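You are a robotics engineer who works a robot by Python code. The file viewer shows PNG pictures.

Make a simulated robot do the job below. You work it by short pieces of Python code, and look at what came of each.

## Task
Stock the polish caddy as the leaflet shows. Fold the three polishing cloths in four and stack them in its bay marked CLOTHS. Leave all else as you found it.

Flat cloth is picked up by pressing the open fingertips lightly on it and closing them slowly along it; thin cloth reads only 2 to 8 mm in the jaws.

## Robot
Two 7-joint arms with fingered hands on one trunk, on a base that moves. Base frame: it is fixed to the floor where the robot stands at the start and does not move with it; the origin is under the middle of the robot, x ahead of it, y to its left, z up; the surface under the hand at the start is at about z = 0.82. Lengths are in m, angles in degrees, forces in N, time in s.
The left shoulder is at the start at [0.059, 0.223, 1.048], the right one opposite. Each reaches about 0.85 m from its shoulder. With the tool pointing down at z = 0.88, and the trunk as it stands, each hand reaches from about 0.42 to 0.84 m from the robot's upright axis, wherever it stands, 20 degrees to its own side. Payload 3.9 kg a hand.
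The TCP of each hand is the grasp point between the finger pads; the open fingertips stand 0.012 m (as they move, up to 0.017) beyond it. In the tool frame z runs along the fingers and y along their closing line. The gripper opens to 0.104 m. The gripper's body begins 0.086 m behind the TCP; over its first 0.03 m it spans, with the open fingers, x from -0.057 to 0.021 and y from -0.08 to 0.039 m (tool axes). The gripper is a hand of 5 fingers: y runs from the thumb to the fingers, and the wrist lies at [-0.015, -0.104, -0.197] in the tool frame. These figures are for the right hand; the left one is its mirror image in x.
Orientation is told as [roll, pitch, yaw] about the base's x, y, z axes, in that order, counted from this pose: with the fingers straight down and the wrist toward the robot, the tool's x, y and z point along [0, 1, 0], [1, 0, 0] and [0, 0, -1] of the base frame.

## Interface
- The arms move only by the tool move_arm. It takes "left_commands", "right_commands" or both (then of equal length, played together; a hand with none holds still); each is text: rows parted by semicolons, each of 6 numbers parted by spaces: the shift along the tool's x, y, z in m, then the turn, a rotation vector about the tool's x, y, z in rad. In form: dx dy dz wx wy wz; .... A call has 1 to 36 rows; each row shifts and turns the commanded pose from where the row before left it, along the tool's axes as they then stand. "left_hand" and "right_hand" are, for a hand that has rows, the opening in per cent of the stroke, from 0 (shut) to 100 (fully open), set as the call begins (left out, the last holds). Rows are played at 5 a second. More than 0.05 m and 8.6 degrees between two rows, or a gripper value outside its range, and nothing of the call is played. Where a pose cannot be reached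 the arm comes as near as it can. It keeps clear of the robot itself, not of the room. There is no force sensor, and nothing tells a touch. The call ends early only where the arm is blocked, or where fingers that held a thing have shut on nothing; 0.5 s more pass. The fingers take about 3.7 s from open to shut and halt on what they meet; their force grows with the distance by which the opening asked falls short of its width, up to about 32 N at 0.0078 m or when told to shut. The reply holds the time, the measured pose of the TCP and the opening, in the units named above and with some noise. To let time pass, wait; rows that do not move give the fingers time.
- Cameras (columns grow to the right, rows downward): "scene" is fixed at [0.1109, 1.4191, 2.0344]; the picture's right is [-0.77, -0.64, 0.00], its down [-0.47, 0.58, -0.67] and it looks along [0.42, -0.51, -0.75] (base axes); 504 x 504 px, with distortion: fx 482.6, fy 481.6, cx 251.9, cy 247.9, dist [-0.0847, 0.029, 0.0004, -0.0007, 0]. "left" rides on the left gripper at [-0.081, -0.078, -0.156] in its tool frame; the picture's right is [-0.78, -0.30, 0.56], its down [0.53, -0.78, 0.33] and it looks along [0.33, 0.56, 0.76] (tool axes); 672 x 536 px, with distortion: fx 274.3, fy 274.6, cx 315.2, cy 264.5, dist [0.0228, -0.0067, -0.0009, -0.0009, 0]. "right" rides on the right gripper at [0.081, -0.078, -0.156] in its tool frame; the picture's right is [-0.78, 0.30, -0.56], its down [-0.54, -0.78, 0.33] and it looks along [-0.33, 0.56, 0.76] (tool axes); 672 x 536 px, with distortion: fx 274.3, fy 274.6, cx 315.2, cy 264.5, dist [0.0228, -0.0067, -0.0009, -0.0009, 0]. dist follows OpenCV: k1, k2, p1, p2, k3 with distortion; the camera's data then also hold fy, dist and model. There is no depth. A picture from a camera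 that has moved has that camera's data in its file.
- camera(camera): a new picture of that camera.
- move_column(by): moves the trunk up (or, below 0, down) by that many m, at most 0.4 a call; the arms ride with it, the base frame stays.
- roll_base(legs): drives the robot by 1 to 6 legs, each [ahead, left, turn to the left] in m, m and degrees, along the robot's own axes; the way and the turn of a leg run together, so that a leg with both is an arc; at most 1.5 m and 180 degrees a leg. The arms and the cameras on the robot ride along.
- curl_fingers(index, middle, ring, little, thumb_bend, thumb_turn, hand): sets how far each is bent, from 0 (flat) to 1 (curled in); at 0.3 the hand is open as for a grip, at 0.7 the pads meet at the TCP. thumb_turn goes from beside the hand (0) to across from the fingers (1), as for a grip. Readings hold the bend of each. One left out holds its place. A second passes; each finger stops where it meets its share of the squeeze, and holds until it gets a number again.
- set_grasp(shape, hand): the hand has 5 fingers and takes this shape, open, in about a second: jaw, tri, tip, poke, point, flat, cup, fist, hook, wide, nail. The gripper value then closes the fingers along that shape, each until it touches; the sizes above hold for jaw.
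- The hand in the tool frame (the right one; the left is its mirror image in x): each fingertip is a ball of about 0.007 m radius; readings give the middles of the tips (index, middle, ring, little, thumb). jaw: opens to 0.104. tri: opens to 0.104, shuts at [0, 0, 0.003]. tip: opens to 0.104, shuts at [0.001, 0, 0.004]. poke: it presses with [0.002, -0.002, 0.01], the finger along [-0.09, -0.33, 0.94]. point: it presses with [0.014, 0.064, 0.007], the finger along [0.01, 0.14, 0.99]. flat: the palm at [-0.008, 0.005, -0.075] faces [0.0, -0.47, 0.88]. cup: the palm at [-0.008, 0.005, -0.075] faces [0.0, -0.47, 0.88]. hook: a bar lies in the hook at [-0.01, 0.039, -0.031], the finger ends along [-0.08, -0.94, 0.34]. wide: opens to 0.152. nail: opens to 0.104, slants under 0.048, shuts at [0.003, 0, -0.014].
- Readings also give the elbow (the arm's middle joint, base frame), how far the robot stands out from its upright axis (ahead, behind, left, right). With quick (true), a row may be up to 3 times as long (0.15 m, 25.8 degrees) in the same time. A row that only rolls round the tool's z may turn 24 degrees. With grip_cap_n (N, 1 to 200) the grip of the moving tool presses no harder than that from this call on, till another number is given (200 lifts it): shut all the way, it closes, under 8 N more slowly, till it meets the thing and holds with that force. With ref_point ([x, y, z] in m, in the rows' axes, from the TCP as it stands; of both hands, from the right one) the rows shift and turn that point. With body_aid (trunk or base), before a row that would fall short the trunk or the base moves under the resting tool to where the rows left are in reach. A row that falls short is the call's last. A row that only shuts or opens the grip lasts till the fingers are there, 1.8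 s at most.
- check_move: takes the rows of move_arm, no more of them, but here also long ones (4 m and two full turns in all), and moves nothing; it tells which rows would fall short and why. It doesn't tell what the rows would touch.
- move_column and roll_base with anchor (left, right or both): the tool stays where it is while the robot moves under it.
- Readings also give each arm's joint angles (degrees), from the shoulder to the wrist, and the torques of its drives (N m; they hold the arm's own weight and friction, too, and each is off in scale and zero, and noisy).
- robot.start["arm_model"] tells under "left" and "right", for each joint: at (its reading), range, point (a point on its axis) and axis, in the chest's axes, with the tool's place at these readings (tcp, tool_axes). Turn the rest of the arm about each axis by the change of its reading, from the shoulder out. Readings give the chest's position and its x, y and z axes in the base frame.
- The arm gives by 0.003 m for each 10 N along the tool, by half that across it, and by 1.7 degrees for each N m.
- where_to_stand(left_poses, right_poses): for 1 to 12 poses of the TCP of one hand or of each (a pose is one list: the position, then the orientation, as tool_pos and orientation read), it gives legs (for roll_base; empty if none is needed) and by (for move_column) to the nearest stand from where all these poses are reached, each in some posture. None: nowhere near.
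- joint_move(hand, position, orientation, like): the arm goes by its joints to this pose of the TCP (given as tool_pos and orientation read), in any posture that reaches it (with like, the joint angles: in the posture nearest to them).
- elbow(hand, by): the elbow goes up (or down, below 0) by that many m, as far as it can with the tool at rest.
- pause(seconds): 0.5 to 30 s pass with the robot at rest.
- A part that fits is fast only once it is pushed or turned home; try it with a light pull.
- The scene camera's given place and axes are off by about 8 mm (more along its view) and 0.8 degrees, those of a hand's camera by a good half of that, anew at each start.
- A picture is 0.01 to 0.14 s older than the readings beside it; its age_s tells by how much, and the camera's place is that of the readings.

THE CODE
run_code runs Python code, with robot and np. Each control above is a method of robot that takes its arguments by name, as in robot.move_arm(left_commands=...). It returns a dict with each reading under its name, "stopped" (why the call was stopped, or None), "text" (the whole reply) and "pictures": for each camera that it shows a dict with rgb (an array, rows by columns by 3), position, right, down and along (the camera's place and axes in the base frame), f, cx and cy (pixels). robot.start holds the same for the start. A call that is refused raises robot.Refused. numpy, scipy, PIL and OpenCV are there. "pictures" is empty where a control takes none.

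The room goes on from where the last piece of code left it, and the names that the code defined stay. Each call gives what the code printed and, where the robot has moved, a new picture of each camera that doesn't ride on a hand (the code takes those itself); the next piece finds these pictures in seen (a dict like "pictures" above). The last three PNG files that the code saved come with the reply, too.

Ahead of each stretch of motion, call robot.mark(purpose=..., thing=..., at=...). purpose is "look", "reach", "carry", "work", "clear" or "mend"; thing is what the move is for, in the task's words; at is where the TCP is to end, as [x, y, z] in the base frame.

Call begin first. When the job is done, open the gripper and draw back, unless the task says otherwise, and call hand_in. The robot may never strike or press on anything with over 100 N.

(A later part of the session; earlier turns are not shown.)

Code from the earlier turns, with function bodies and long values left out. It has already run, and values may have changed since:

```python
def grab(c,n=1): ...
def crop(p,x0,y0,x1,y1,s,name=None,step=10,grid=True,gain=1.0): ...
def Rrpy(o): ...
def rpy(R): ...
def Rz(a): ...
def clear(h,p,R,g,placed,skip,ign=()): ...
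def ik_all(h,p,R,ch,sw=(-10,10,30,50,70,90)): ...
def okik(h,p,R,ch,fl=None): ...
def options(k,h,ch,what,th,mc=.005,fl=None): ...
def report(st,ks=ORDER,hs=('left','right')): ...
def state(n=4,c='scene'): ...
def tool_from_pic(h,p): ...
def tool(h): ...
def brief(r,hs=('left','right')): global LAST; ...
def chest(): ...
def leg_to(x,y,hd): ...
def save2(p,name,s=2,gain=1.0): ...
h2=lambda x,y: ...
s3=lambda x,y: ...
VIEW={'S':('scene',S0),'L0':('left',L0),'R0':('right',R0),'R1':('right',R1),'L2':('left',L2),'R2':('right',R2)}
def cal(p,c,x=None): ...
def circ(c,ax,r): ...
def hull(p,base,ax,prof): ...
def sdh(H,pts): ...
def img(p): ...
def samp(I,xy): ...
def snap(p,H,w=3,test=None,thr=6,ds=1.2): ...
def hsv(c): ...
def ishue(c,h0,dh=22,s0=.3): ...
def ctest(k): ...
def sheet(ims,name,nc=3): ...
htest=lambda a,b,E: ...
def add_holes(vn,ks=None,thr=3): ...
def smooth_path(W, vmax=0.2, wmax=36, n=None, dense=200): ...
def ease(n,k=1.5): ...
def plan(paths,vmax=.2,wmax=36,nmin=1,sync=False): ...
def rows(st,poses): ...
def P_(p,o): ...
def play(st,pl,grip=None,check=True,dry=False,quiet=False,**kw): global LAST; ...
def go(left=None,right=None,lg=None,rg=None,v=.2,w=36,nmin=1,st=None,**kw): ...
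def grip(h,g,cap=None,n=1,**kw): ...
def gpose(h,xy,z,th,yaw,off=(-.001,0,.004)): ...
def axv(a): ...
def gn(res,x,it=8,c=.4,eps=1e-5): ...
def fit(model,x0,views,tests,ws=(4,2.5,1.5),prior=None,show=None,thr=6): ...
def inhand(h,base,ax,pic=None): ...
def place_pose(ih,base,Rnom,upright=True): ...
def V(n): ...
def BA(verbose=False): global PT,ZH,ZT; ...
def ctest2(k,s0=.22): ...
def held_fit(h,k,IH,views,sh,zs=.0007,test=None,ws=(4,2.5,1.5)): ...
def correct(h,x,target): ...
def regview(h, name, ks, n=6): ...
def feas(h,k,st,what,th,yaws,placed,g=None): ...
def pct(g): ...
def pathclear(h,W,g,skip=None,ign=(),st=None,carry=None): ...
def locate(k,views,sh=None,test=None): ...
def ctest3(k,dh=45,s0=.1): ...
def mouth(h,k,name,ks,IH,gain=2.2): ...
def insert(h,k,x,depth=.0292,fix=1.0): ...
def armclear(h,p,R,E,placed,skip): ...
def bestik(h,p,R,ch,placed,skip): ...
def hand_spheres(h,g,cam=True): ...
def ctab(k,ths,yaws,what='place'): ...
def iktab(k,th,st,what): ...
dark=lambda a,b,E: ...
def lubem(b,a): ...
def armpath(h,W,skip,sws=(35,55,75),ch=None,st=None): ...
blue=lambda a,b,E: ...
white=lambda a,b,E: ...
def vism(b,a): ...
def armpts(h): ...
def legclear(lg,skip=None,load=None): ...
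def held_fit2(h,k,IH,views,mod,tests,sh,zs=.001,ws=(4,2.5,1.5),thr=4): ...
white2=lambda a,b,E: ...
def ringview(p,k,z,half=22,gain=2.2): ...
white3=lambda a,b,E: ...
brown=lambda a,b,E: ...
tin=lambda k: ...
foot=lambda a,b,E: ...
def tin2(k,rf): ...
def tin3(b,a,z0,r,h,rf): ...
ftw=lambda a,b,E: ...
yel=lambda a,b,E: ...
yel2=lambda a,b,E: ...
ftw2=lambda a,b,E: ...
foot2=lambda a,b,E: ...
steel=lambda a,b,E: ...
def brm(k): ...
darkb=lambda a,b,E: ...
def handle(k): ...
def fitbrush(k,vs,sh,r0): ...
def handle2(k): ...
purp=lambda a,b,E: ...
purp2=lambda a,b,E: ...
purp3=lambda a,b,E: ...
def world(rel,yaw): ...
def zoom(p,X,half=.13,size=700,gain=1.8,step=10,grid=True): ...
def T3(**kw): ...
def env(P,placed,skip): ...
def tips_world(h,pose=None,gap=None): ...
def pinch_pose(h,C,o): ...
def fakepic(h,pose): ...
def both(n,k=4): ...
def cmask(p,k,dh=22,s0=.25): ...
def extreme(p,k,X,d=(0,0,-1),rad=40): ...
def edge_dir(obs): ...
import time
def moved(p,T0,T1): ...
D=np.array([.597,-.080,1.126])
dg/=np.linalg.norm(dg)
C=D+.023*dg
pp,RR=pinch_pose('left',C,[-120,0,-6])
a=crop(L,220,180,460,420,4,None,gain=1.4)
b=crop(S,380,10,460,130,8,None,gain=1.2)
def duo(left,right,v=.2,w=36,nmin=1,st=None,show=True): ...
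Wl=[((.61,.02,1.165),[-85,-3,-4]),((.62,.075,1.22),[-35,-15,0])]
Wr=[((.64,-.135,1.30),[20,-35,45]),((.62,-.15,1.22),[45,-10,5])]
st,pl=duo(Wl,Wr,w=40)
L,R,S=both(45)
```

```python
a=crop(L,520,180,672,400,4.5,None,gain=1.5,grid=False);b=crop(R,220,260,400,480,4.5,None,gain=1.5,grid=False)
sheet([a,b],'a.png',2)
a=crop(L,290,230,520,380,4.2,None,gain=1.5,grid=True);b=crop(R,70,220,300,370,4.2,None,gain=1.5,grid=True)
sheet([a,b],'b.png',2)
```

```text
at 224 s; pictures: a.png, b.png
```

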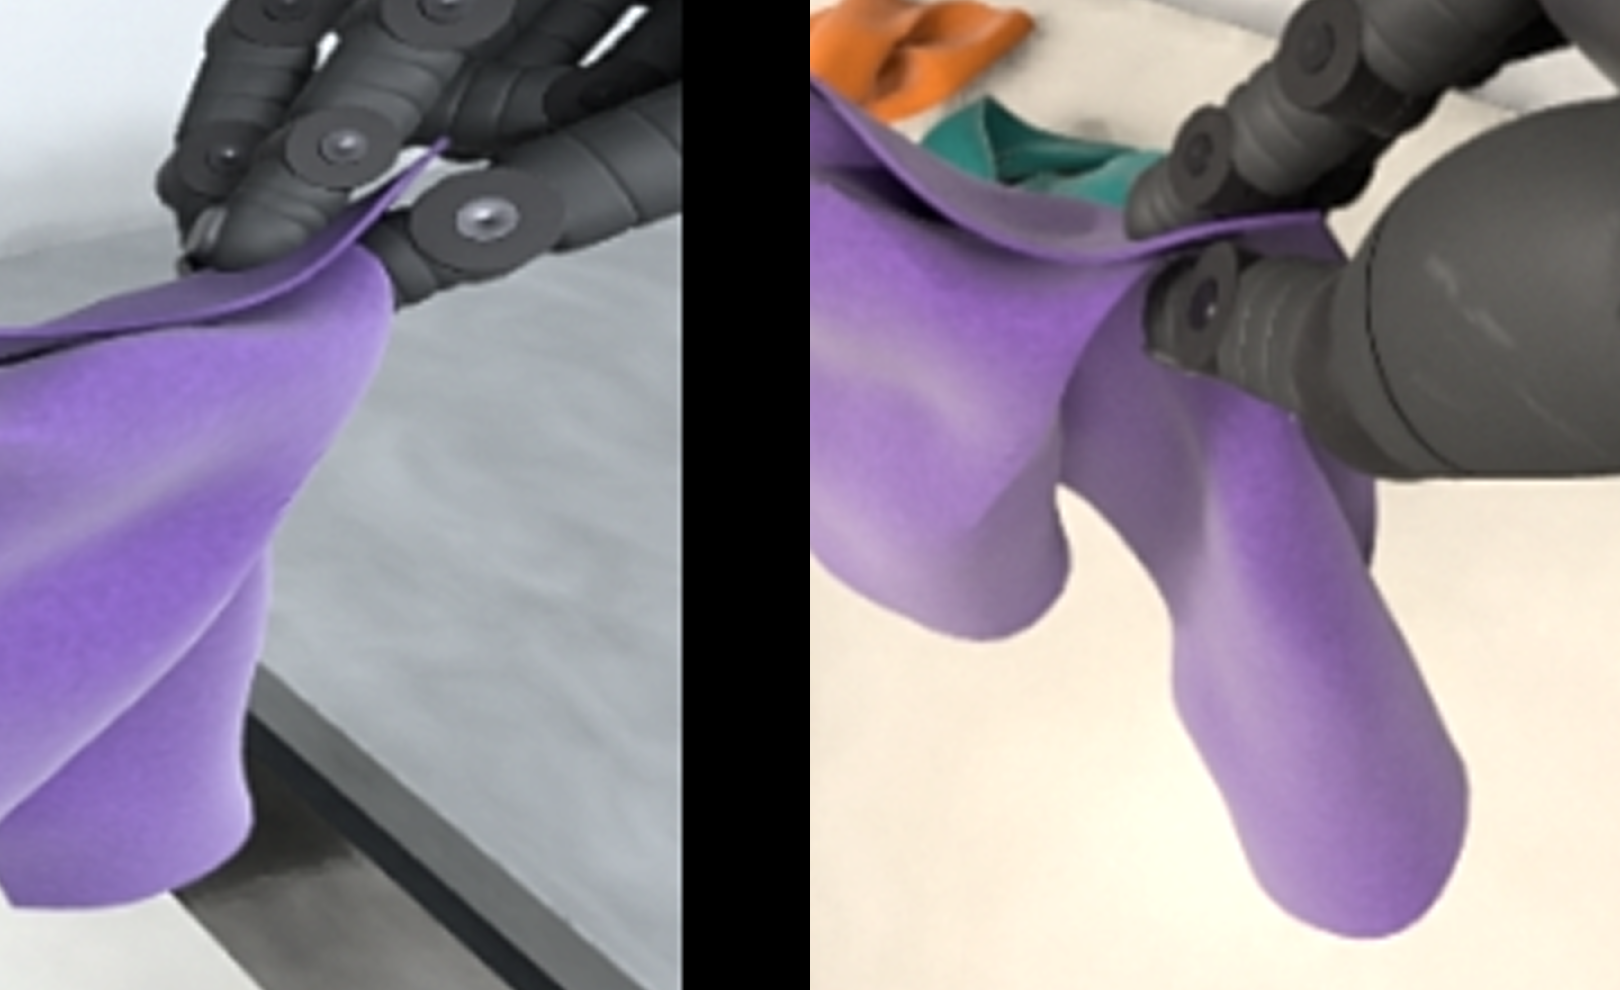

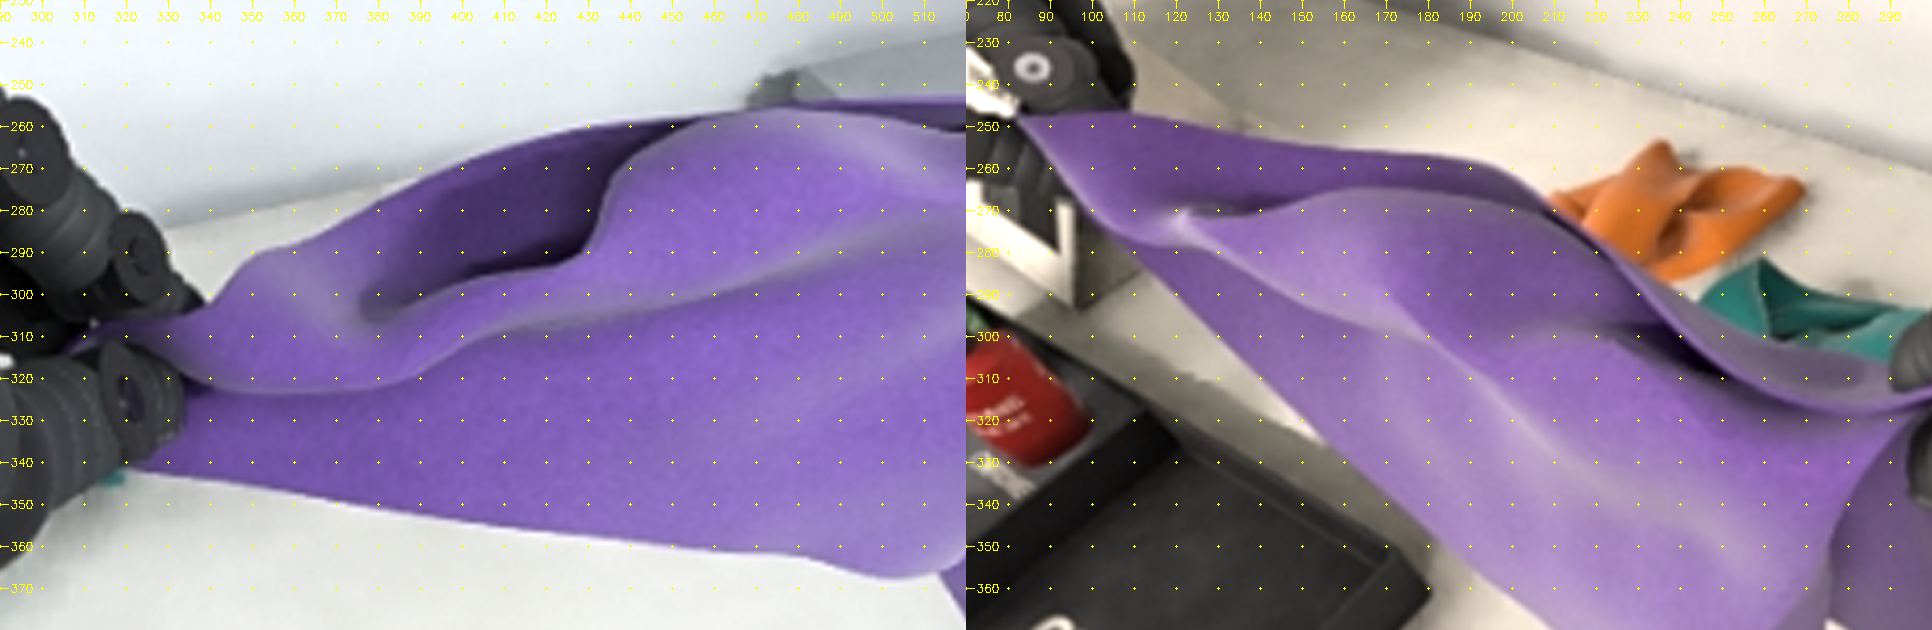

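```python
Wl=[((.62,.045,1.29),[15,-10,0])]
Wr=[((.615,-.125,1.14),[70,-5,2]),((.61,-.04,1.075),[95,0,0])]
st,pl=duo(Wl,Wr,w=36)
armpath('right',Wr,None,sws=(35,55,75))
play(st,pl,dry=True);
```

```text
dist [222, 219, 216, 216, 219, 220, 223, 228, 231]
clear 186 rows 9
{'left': [29, 30, 30, 30, 29, 21, 13, 7, 5], 'right': [30, 30, 30, 30, 30, 30, 30, 30, 30]}
arm {35: (40, 34), 55: (75, 37), 75: (144, 1)}
in reach, rows 9
at 224 s; pictures: scene
```

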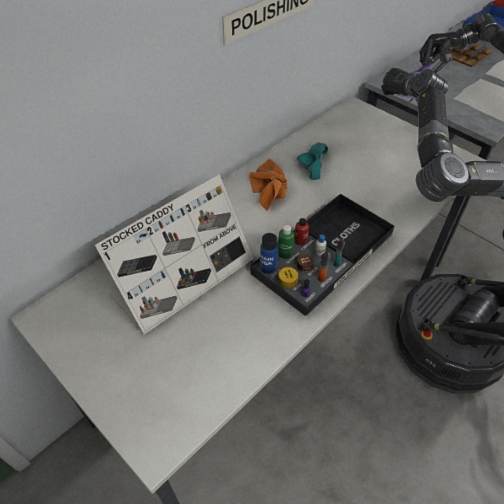

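```python
Wl=[((.62,.045,1.28),[8,-12,0])]
Wr=[((.615,-.125,1.13),[70,-5,2]),((.61,-.04,1.065),[95,0,0])]
st,pl=duo(Wl,Wr,w=36,show=False)
robot.mark(purpose='mend',thing='purple polishing cloth (free the second layer from the right pinch)',at=[.61,-.04,1.065])
play(st,pl)
L,R,S=both(46)
save2(L,'a.png',1.5);save2(R,'b.png',1.5);crop(S,330,10,504,190,5,'c.png')
```

```text
t 225.8 stopped: None base [0.1049, -0.0507, -5.0] chest [0.0896, -0.0473, 1.1784]
  left [0.6199 0.0445 1.2797] [  8.  -11.6  -0.1] gap 0.0 q [139.4, 30.8, -101.1, 96.0, 83.6, -87.7, 64.5] el [0.36, 0.304, 1.389]
  right [ 0.6099 -0.0407  1.0659] [95.1 -0.2  0.2] gap 0.0 q [46.2, 32.6, -55.4, 103.1, 76.6, -8.6, 70.9] el [0.3, -0.453, 0.981]
  NOTE ["left joints allow a turn about the tool's z of: [130.0, -100.0]", "right joints allow a turn about the tool's z of: [170.0, -320.0]"]
at 227 s; pictures: scene, a.png, b.png, c.png
```

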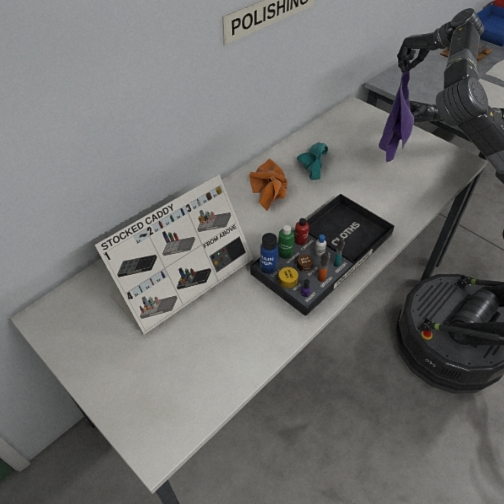

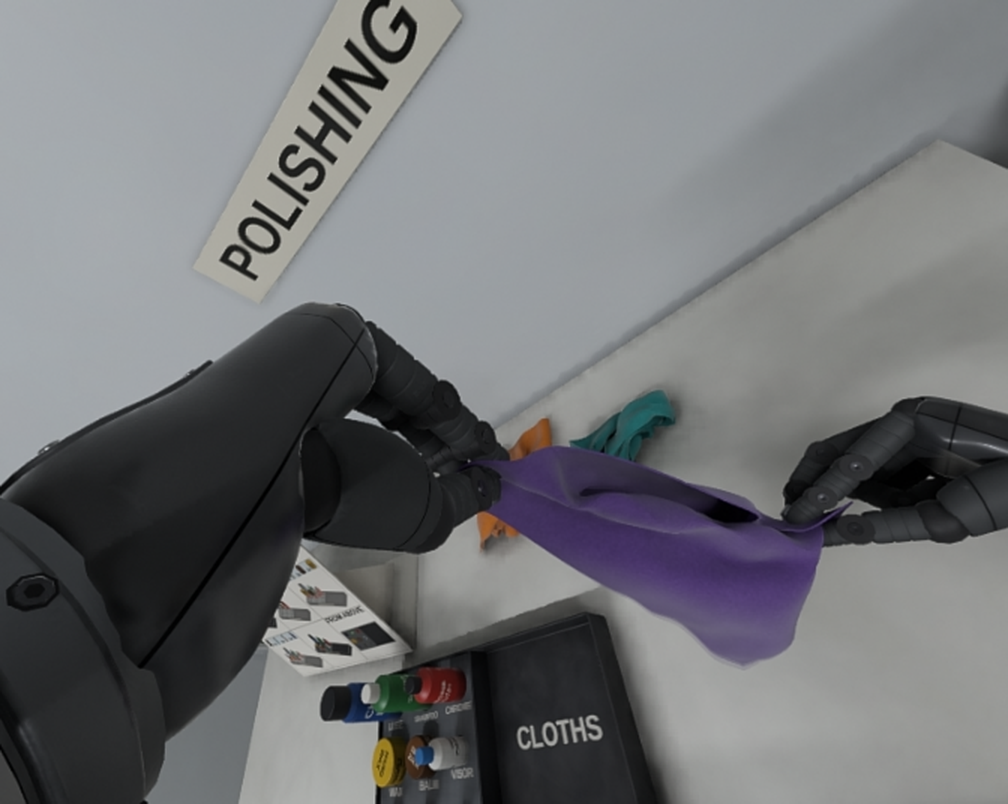

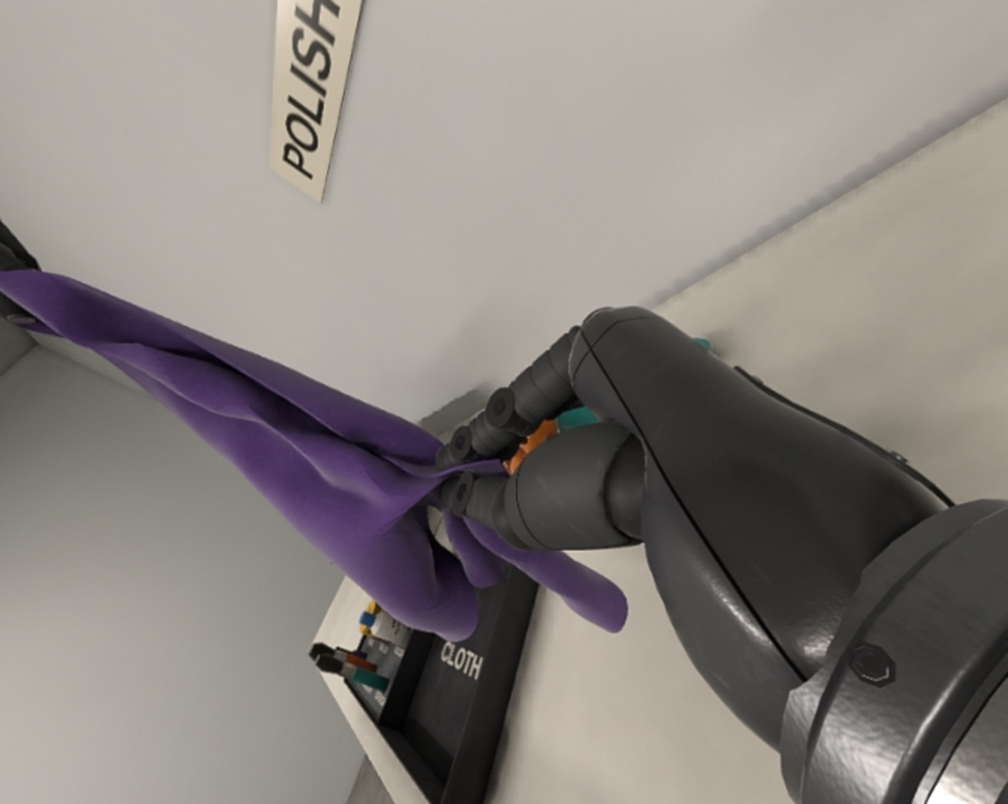

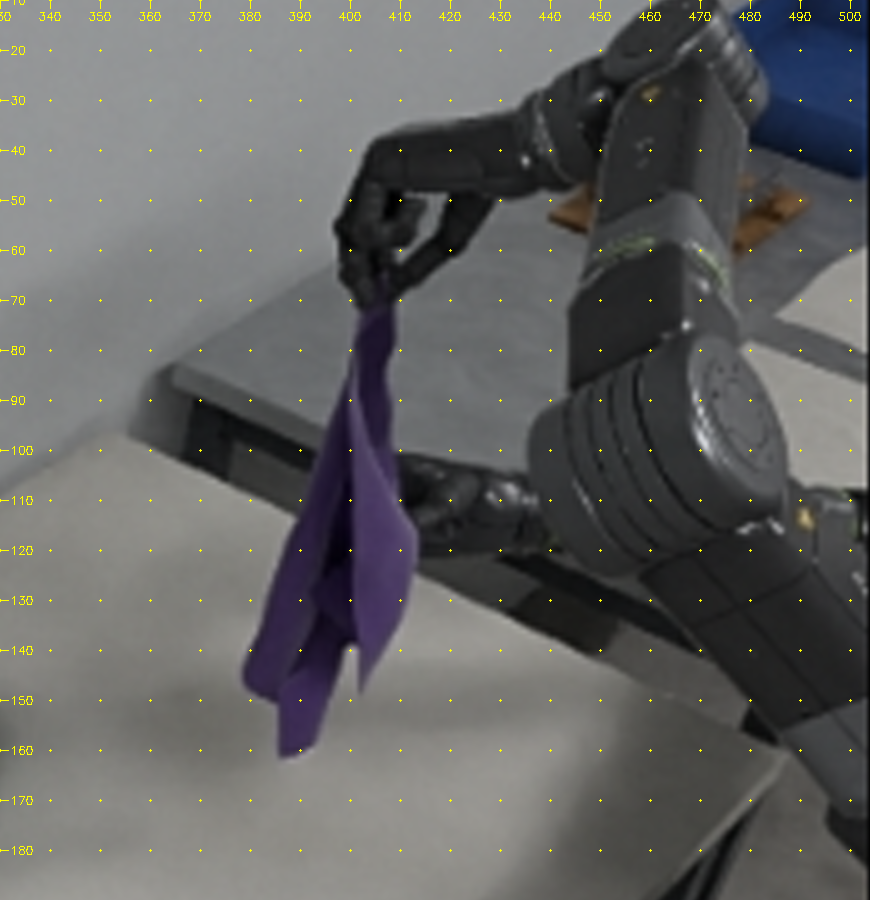

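```python
grip('right',pct(.016),n=1)
L,R,S=both(47)
L,R,S=both(47)
save2(L,'a.png',1.5);save2(R,'b.png',1.5);crop(S,330,10,504,190,5,'c.png')
```

```text
t 228.2 stopped: None base [0.105, -0.0507, -5.0] chest [0.0895, -0.0473, 1.1784]
  right [ 0.61   -0.0408  1.066 ] [95.1 -0.1  0.2] gap 0.0189 q [46.2, 32.6, -55.3, 103.1, 76.5, -8.8, 71.0] el [0.3, -0.453, 0.981]
  NOTE ["right joints allow a turn about the tool's z of: [170.0, -320.0]"]
  tips [[0.0092, 0.0158, 0.0046], [-0.0088, 0.0163, 0.0027], [-0.0254, -0.0073, -0.0543], [-0.0352, -0.0078, -0.0619], [0.0004, -0.0163, 0.003]] bend [0.64, 0.64, 0.95, 0.96, 0.63, 1.0]
at 233 s; pictures: scene, a.png, b.png, c.png
```

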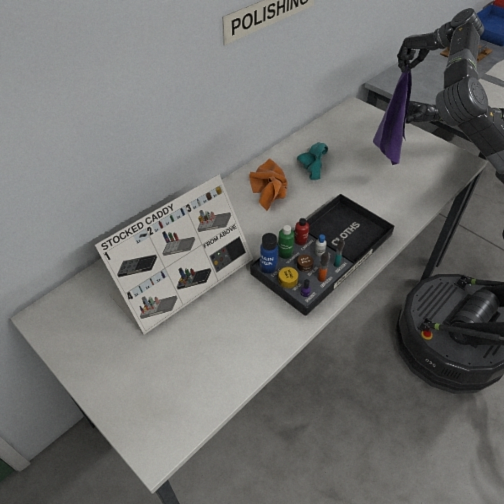

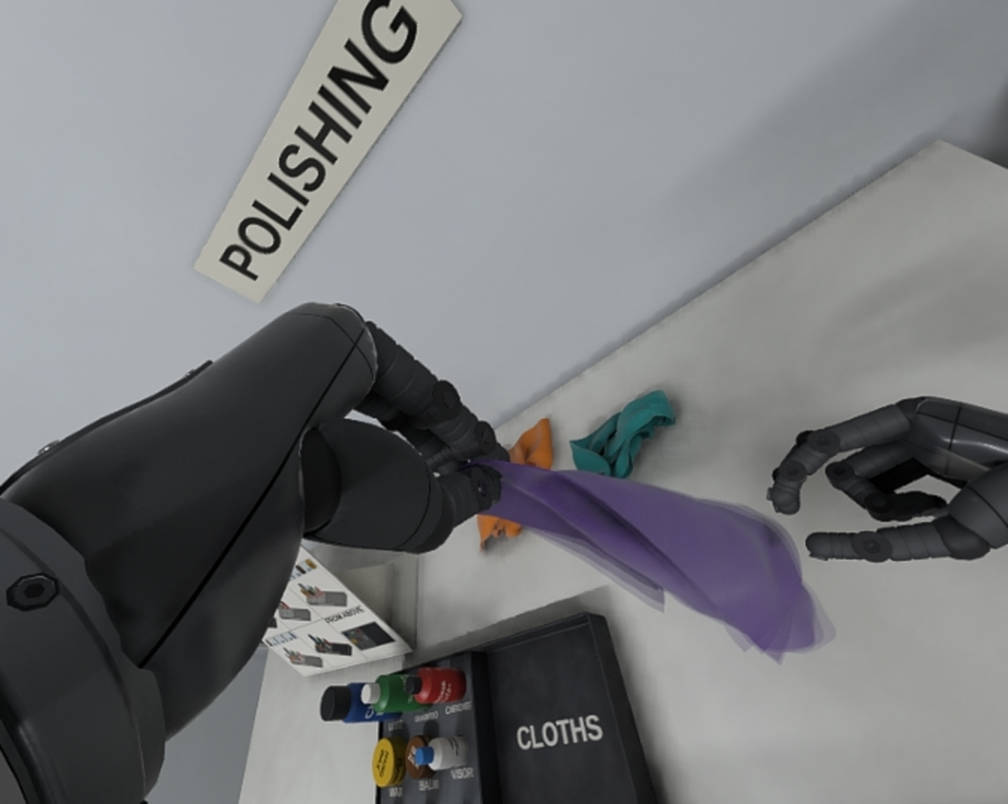

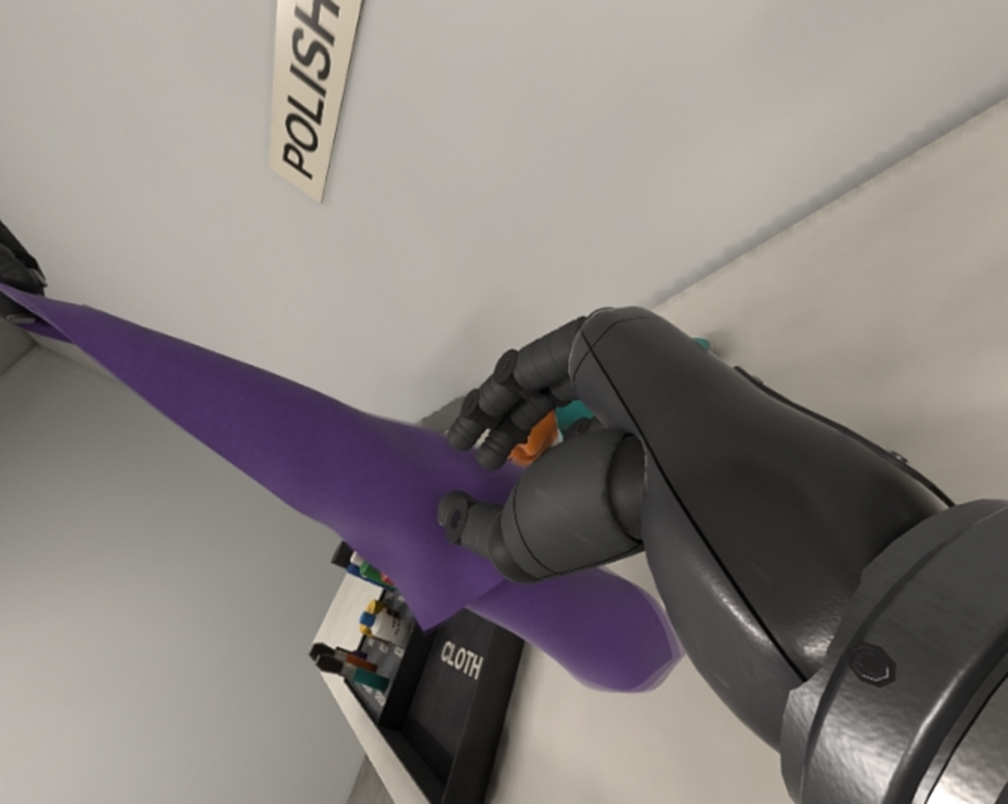

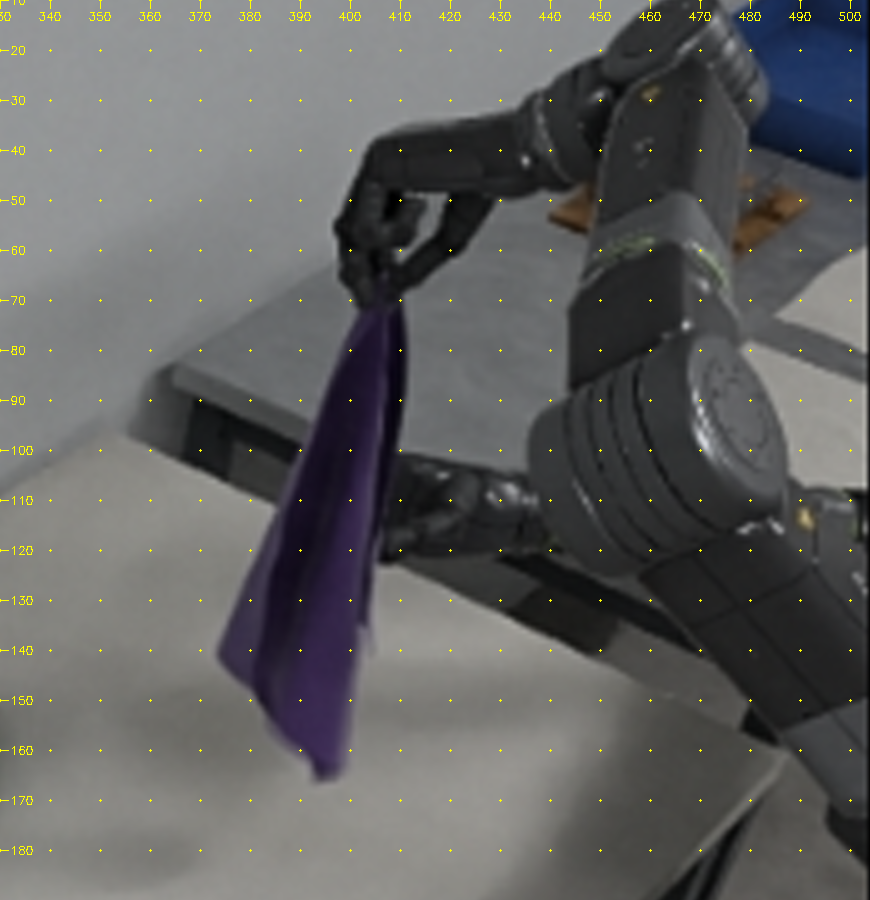

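```python
time.sleep(2.5)
L,R,S=both(48,1)
a=crop(L,310,270,580,470,4,'a.png',gain=1.8);b=crop(R,150,230,480,480,3.3,'b.png',gain=1.8);crop(S,350,50,430,180,8,'c.png',gain=1.6)
```

```text
at 237 s; pictures: a.png, b.png, c.png
```

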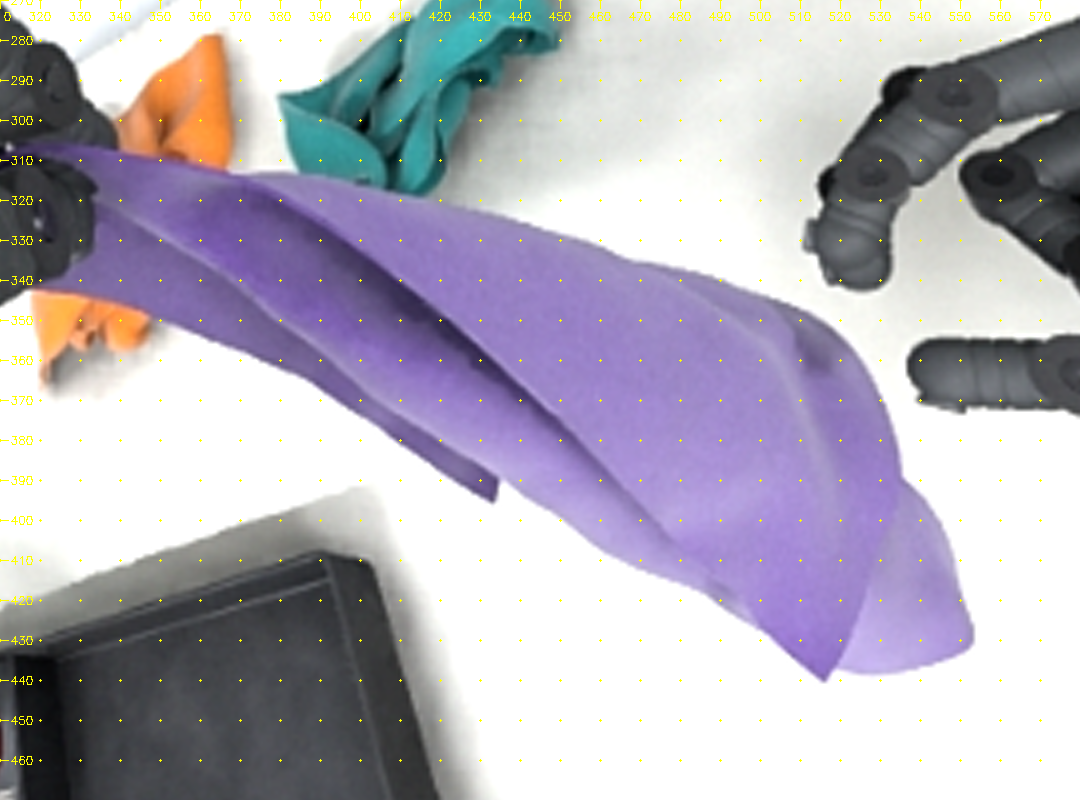

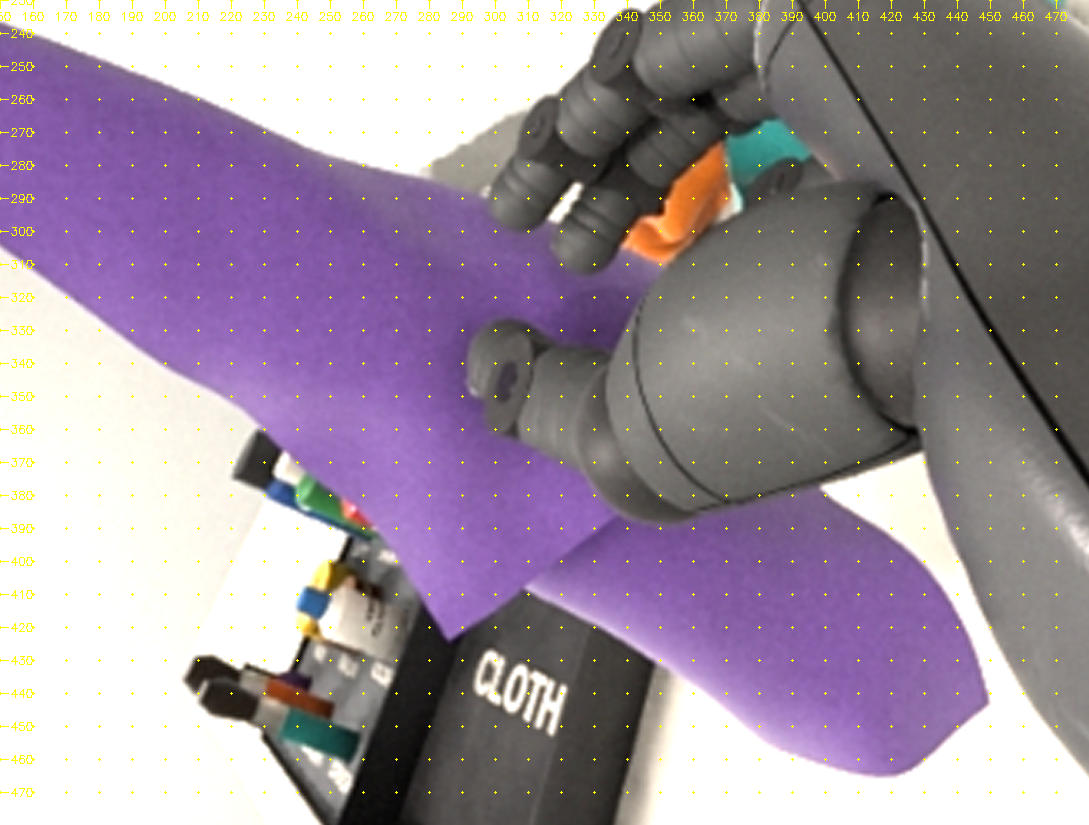

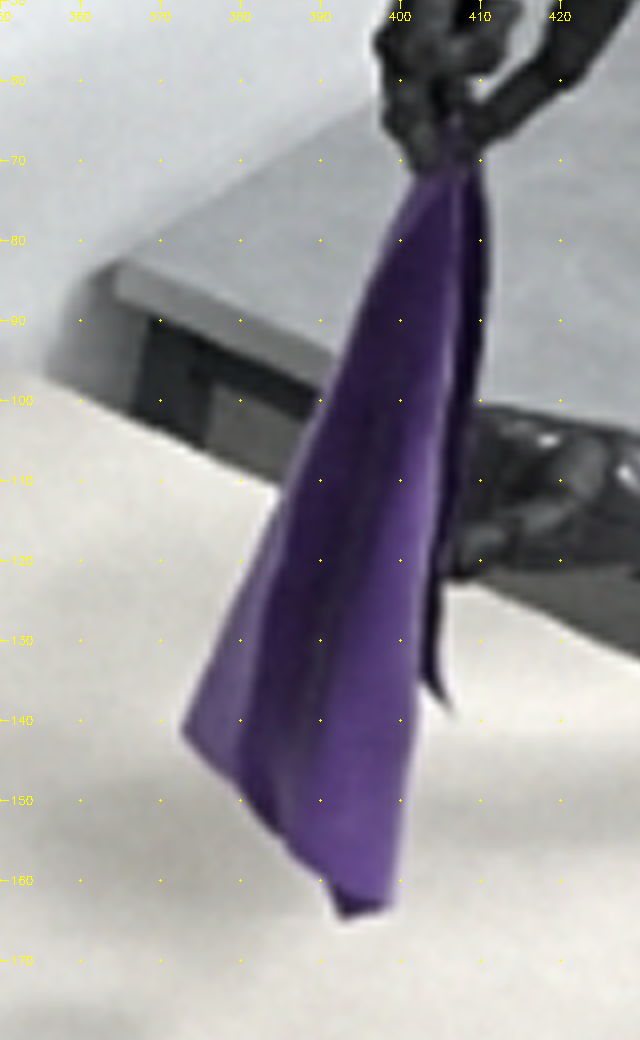

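```python
B=T3(L48=(516,440.5),R48=(286,424),S48=(406.7,139.3))
Cc=T3(L48=(434,395.5),S48=(372.5,141.5))
A=T3(R48=(449.5,443),S48=(393,165))
print(edge_dir([(L,np.array([516,440.5]),np.array([500,426.])),(R,np.array([286,424.]),np.array([272,399.]))]))
print(edge_dir([(L,np.array([516,440.5]),np.array([527,418.])),(R,np.array([286,424.]),np.array([320,399.]))]))
lp=tool('left')[0];print([np.linalg.norm(X-lp) for X in(B,Cc,A)])
for i in range(8):
    VIEW['t']=('right',grab('right',1));print(extreme(V('t'),'purple',B,d=(-1,0,-.3),rad=25).round(1),end=' ')
```

```text
[0.552  0.0281 1.0298] [[-1.6, -2.1], [-0.1, -2.4], [0.9, 0.5]]
[0.6332 0.0968 1.0127] [[-8.0, -10.8], [3.7, 2.4]]
[0.5862 0.0013 0.8834] [[-0.4, -1.7], [0.3, 0.2]]
(array([0.5737, 0.1098, 0.8116]), np.float64(48.13565019780345))
(array([ 0.5943, -0.7761, -0.2108]), np.float64(36.60841424820727))
[np.float64(0.2594747857827109), np.float64(0.2724381022658633), np.float64(0.40009402441763176)]
[280.4 417.7] [279.4 418.7] [279.9 417.7] [279.9 417.7] [279.9 417.7] [279.9 417.7] [280.4 417.7] [280.4 417.7]
at 238 s; pictures: none, as the robot has not moved
```

```python
def unit(v): v=np.array(v,float);return v/np.linalg.norm(v)
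def flapR(h,eu,e2,th=30):
    # tool axes for a corner whose edge eu (to the other hand) lies on the index side; th = roll wanted when that edge is level
    eu=unit(eu);e2=unit(e2);dg=unit(eu+e2);s=unit(eu-e2);a=np.radians(45-th)
    z=dg*np.cos(a)-s*np.sin(a);xi=s*np.cos(a)+dg*np.sin(a);x=xi if h=='right' else -xi
    return np.c_[x,np.cross(z,x),z],dg
B=np.array([.552,.028,1.030]);eu=np.array([.574,.11,.81]);e2=np.array([.594,-.776,-.21])
RB,dg=flapR('right',eu,e2,28);print(RB,rpy(RB))
lp,lR=tool('left');ch=chest()
for lpos in([.66,.05,1.28],[.70,.0,1.28],[.66,.12,1.28],[.70,.05,1.25]):
  for ps in(20,30,45,60):
    Q=Rz(ps);Bn=np.array(lpos)+Q@(B+.022*dg-lp)
    print(lpos,ps,'L',round(okik('left',np.array(lpos),Q@lR,ch,0)),'R',[round(okik('right',Bn,Rz(ps+d)@RB,ch,0)) for d in(0,15,30)],Bn)
```

```text
[[ 0.2181 -0.6087  0.7629]
 [ 0.4947 -0.6049 -0.624 ]
 [ 0.8413  0.5135  0.1692]] [ 101.3718  -30.8954 -135.1794]
[0.66, 0.05, 1.28] 20 L 1 R [-6, 5, 16] [0.6216 0.0078 1.0393]
[0.66, 0.05, 1.28] 30 L -5 R [3, 14, 14] [0.6296 0.0018 1.0393]
[0.66, 0.05, 1.28] 45 L -6 R [14, 13, 6] [ 0.6431 -0.0044  1.0393]
[0.66, 0.05, 1.28] 60 L -6 R [11, 4, 3] [ 0.6577 -0.007   1.0393]
[0.7, 0.0, 1.28] 20 L 6 R [1, 11, 15] [ 0.6616 -0.0422  1.0393]
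[0.7, 0.0, 1.28] 30 L 1 R [9, 15, 10] [ 0.6696 -0.0482  1.0393]
[0.7, 0.0, 1.28] 45 L -3 R [14, 9, 0] [ 0.6831 -0.0544  1.0393]
[0.7, 0.0, 1.28] 60 L -99 R [7, -2, 10] [ 0.6977 -0.057   1.0393]
[0.66, 0.12, 1.28] 20 L 6 R [-99, -10, 3] [0.6216 0.0778 1.0393]
[0.66, 0.12, 1.28] 30 L -1 R [-16, 0, 11] [0.6296 0.0718 1.0393]
[0.66, 0.12, 1.28] 45 L -2 R [1, 11, 5] [0.6431 0.0656 1.0393]
[0.66, 0.12, 1.28] 60 L -5 R [9, 4, 2] [0.6577 0.063  1.0393]
[0.7, 0.05, 1.25] 20 L 8 R [-99, 2, 9] [0.6616 0.0078 1.0093]
[0.7, 0.05, 1.25] 30 L 1 R [-3, 8, 5] [0.6696 0.0018 1.0093]
[0.7, 0.05, 1.25] 45 L -3 R [7, 4, -2] [ 0.6831 -0.0044  1.0093]
[0.7, 0.05, 1.25] 60 L -2 R [2, 0, 12] [ 0.6977 -0.007   1.0093]
at 238 s; pictures: none, as the robot has not moved
```

```python
ang=lambda a,b:np.degrees(np.arccos(np.clip(unit(a)@unit(b),-1,1)))
res=[]
for lpos in([.70,-.02,1.28],[.72,-.05,1.28]):
 for ps in(15,22):
  Q=Rz(ps);Bn=np.array(lpos)+Q@(B+.022*dg-lp);RBn=Q@RB;mL=okik('left',np.array(lpos),Q@lR,ch,0)
  for ro in(80,90,100):
   for pi in(0,-15,-30):
    for ya in(-70,-80,-90,-100):
      Rr=Rrpy([ro,pi,ya]);m=min(okik('right',Bn,Rr,ch,0),okik('right',Bn-.06*Rr[:,2],Rr,ch,0))
      res.append((round(m),round(mL),lpos,ps,ro,pi,ya,round(ang(Rr[:,1],RBn[:,1])),round(ang(Rr[:,2],RBn[:,2]))))
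res=[r for r in res if r[7]<40 and r[0]>8];res.sort(key=lambda r:r[7]-r[0])
for r in res[:25]: print(r)
```

```text
(9, 9, [0.72, -0.05, 1.28], 22, 80, -30, -100, 11, 19)
(22, 9, [0.72, -0.05, 1.28], 22, 90, -30, -80, 29, 29)
(9, 12, [0.72, -0.05, 1.28], 15, 80, -30, -100, 17, 21)
(11, 9, [0.72, -0.05, 1.28], 22, 90, -30, -90, 20, 20)
(27, 9, [0.72, -0.05, 1.28], 22, 80, -30, -70, 37, 37)
(18, 5, [0.7, -0.02, 1.28], 22, 90, -30, -80, 29, 29)
(21, 12, [0.72, -0.05, 1.28], 15, 90, -30, -80, 34, 35)
(14, 9, [0.72, -0.05, 1.28], 22, 80, -30, -80, 29, 29)
(21, 5, [0.7, -0.02, 1.28], 22, 80, -30, -70, 37, 37)
(10, 12, [0.72, -0.05, 1.28], 15, 90, -30, -90, 26, 26)
(17, 9, [0.7, -0.02, 1.28], 15, 90, -30, -80, 34, 35)
(16, 9, [0.72, -0.05, 1.28], 22, 90, -15, -80, 34, 29)
(10, 5, [0.7, -0.02, 1.28], 22, 80, -30, -80, 29, 29)
(10, 5, [0.7, -0.02, 1.28], 22, 100, -30, -80, 29, 32)
(10, 9, [0.72, -0.05, 1.28], 22, 100, -30, -80, 29, 32)
(17, 9, [0.72, -0.05, 1.28], 22, 90, -30, -70, 37, 38)
(16, 5, [0.7, -0.02, 1.28], 22, 90, -30, -70, 37, 38)
(13, 12, [0.72, -0.05, 1.28], 15, 80, -30, -80, 34, 34)
(11, 5, [0.7, -0.02, 1.28], 22, 90, -15, -80, 34, 29)
(11, 12, [0.72, -0.05, 1.28], 15, 100, -30, -80, 34, 39)
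(9, 9, [0.7, -0.02, 1.28], 15, 80, -30, -80, 34, 34)
(9, 9, [0.7, -0.02, 1.28], 15, 100, -30, -80, 34, 39)
(9, 9, [0.72, -0.05, 1.28], 22, 80, -15, -80, 34, 31)
at 238 s; pictures: none, as the robot has not moved
```

```python
lpos=np.array([.72,-.05,1.28]);Q=Rz(22);Bn=lpos+Q@(B+.022*dg-lp);Rr=Rrpy([90,-30,-80]);print(Bn,Rr)
so=Bn-.065*Rr[:,2]+.008*Rr[:,1]
Wl=[(lpos,Q@lR)];Wr=[((.595,-.115,1.05),[93,-12,-32]),(so,Rr)]
st,pl=duo(Wl,Wr,w=36)
armpath('right',Wr,None,sws=(20,35,55,75))
c=robot.check_move(**{h+'_commands':rows(st[h],pl[h]) for h in pl});print(c['text'])
if 'every row is in reach' in c['text']:
    robot.mark(purpose='reach',thing='second corner of the purple polishing cloth',at=[float(v) for v in Bn])
    play(st,pl,{'right':pct(.035)})
    time.sleep(2)
    L,R,S=both(49,1)
    save2(L,'a.png',1.5);save2(R,'b.png',1.5);crop(S,330,10,504,190,5,'c.png')
```

```text
[ 0.6831 -0.0935  1.0393] [[-0.0868  0.1504  0.9848]
 [ 0.4924 -0.8529  0.1736]
 [ 0.866   0.5    -0.    ]]
dist [234, 243, 253, 261, 267, 268, 268, 268, 268, 267, 267, 266, 265, 264]
clear 206 rows 14
{'left': [11, 10, 9, 9, 8, 7, 7, 7, 7, 7, 7, 8, 9, 9], 'right': [30, 30, 30, 27, 21, 16, 0, 4, 8, 12, 15, 15, 25, 23]}
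arm {20: (30, 22), 35: (0, 22), 55: (43, 10), 75: (97, -6)}
every row is in reach
left fingertips at the last pose, as now bent (base frame): [[0.724, -0.058, 1.276], [0.716, -0.042, 1.278], [0.698, -0.042, 1.346], [0.691, -0.033, 1.352], [0.714, -0.052, 1.276]]
right fingertips at the last pose, as now bent (base frame): [[0.626, -0.12, 1.058], [0.627, -0.128, 1.042], [0.567, -0.127, 1.017], [0.561, -0.132, 1.007], [0.621, -0.097, 1.035]]
t 243.1 stopped: None base [0.105, -0.0507, -5.0] chest [0.0894, -0.0474, 1.1791]
  left [ 0.7213 -0.0491  1.2796] [  8.2 -11.9  22. ] gap 0.0 q [128.5, -3.4, -104.8, 45.8, 78.0, -95.0, 65.4] el [0.408, 0.11, 1.368]
  right [ 0.6198 -0.112   1.0426] [ 90.  -30.1 -80.2] gap 0.0357 q [19.5, 0.8, -48.7, 104.2, -84.6, -66.8, 135.4] el [0.22, -0.272, 0.87]
  NOTE ["left joints allow a turn about the tool's z of: [90.0, -20.0]", "right joints allow a turn about the tool's z of: [20.0, -260.0]"]
at 247 s; pictures: scene, a.png, b.png, c.png
```

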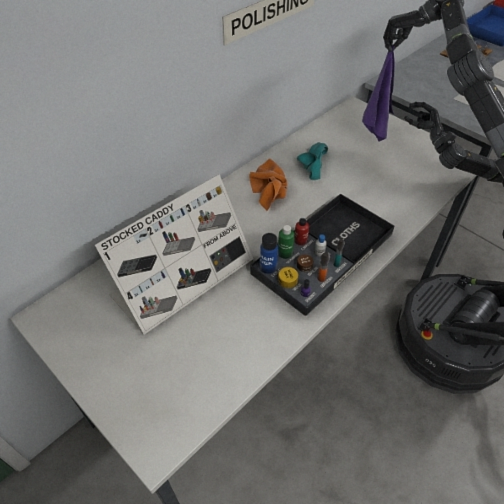

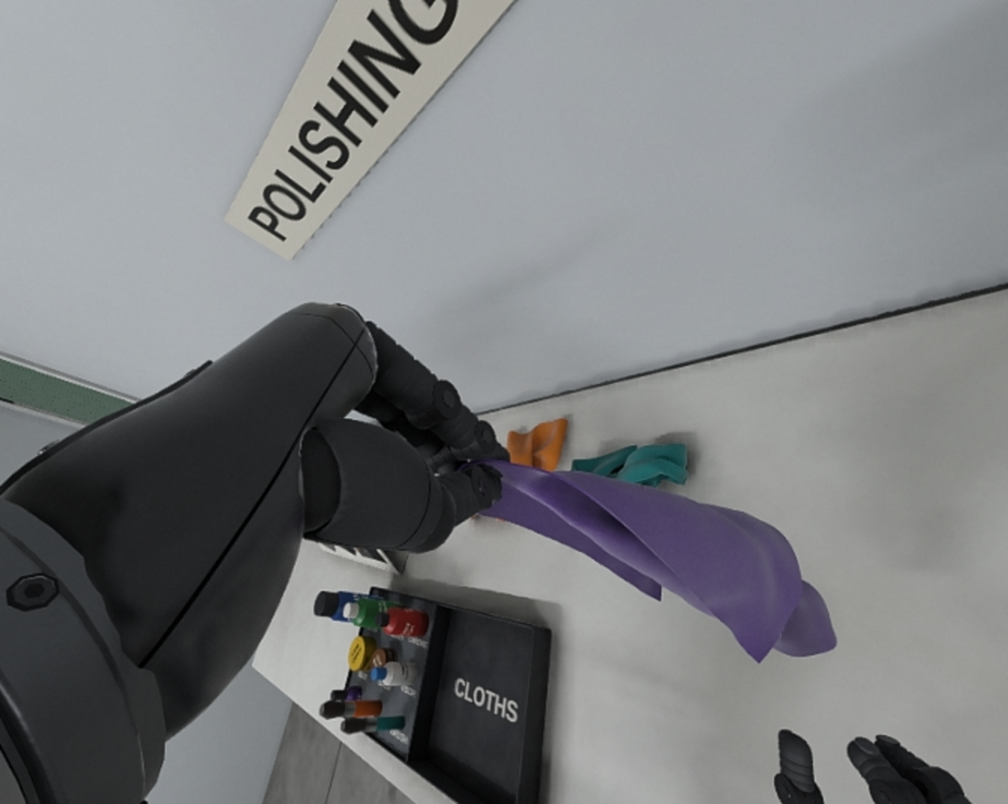

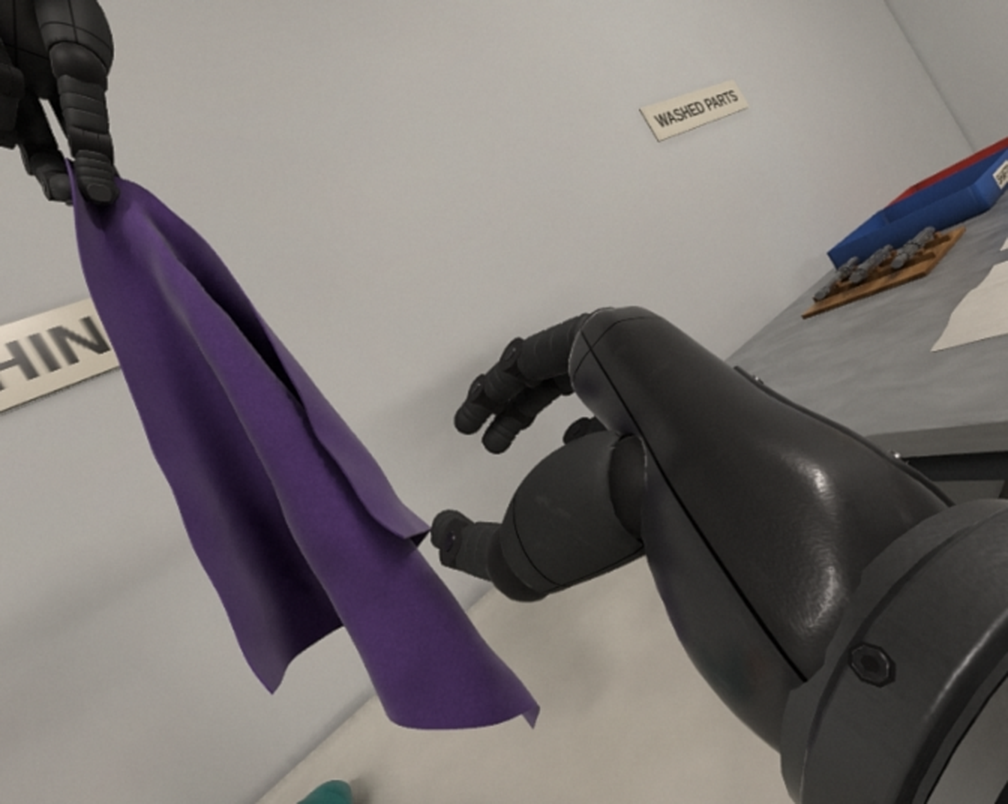

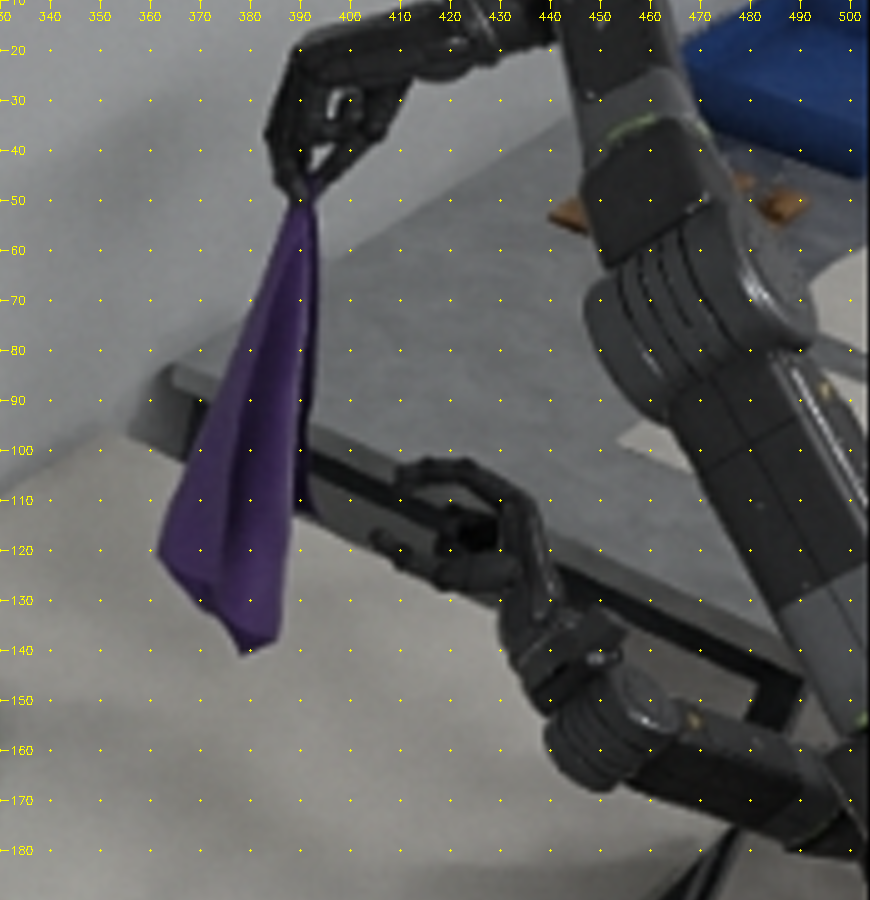

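```python
time.sleep(1.5)
L,R,S=both(49,1)
a=crop(L,450,370,570,460,7,None,gain=1.5);b=crop(R,220,290,340,400,7,None,gain=1.8)
sheet([a,b],'a.png',2)
```

```text
at 248 s; pictures: a.png
```

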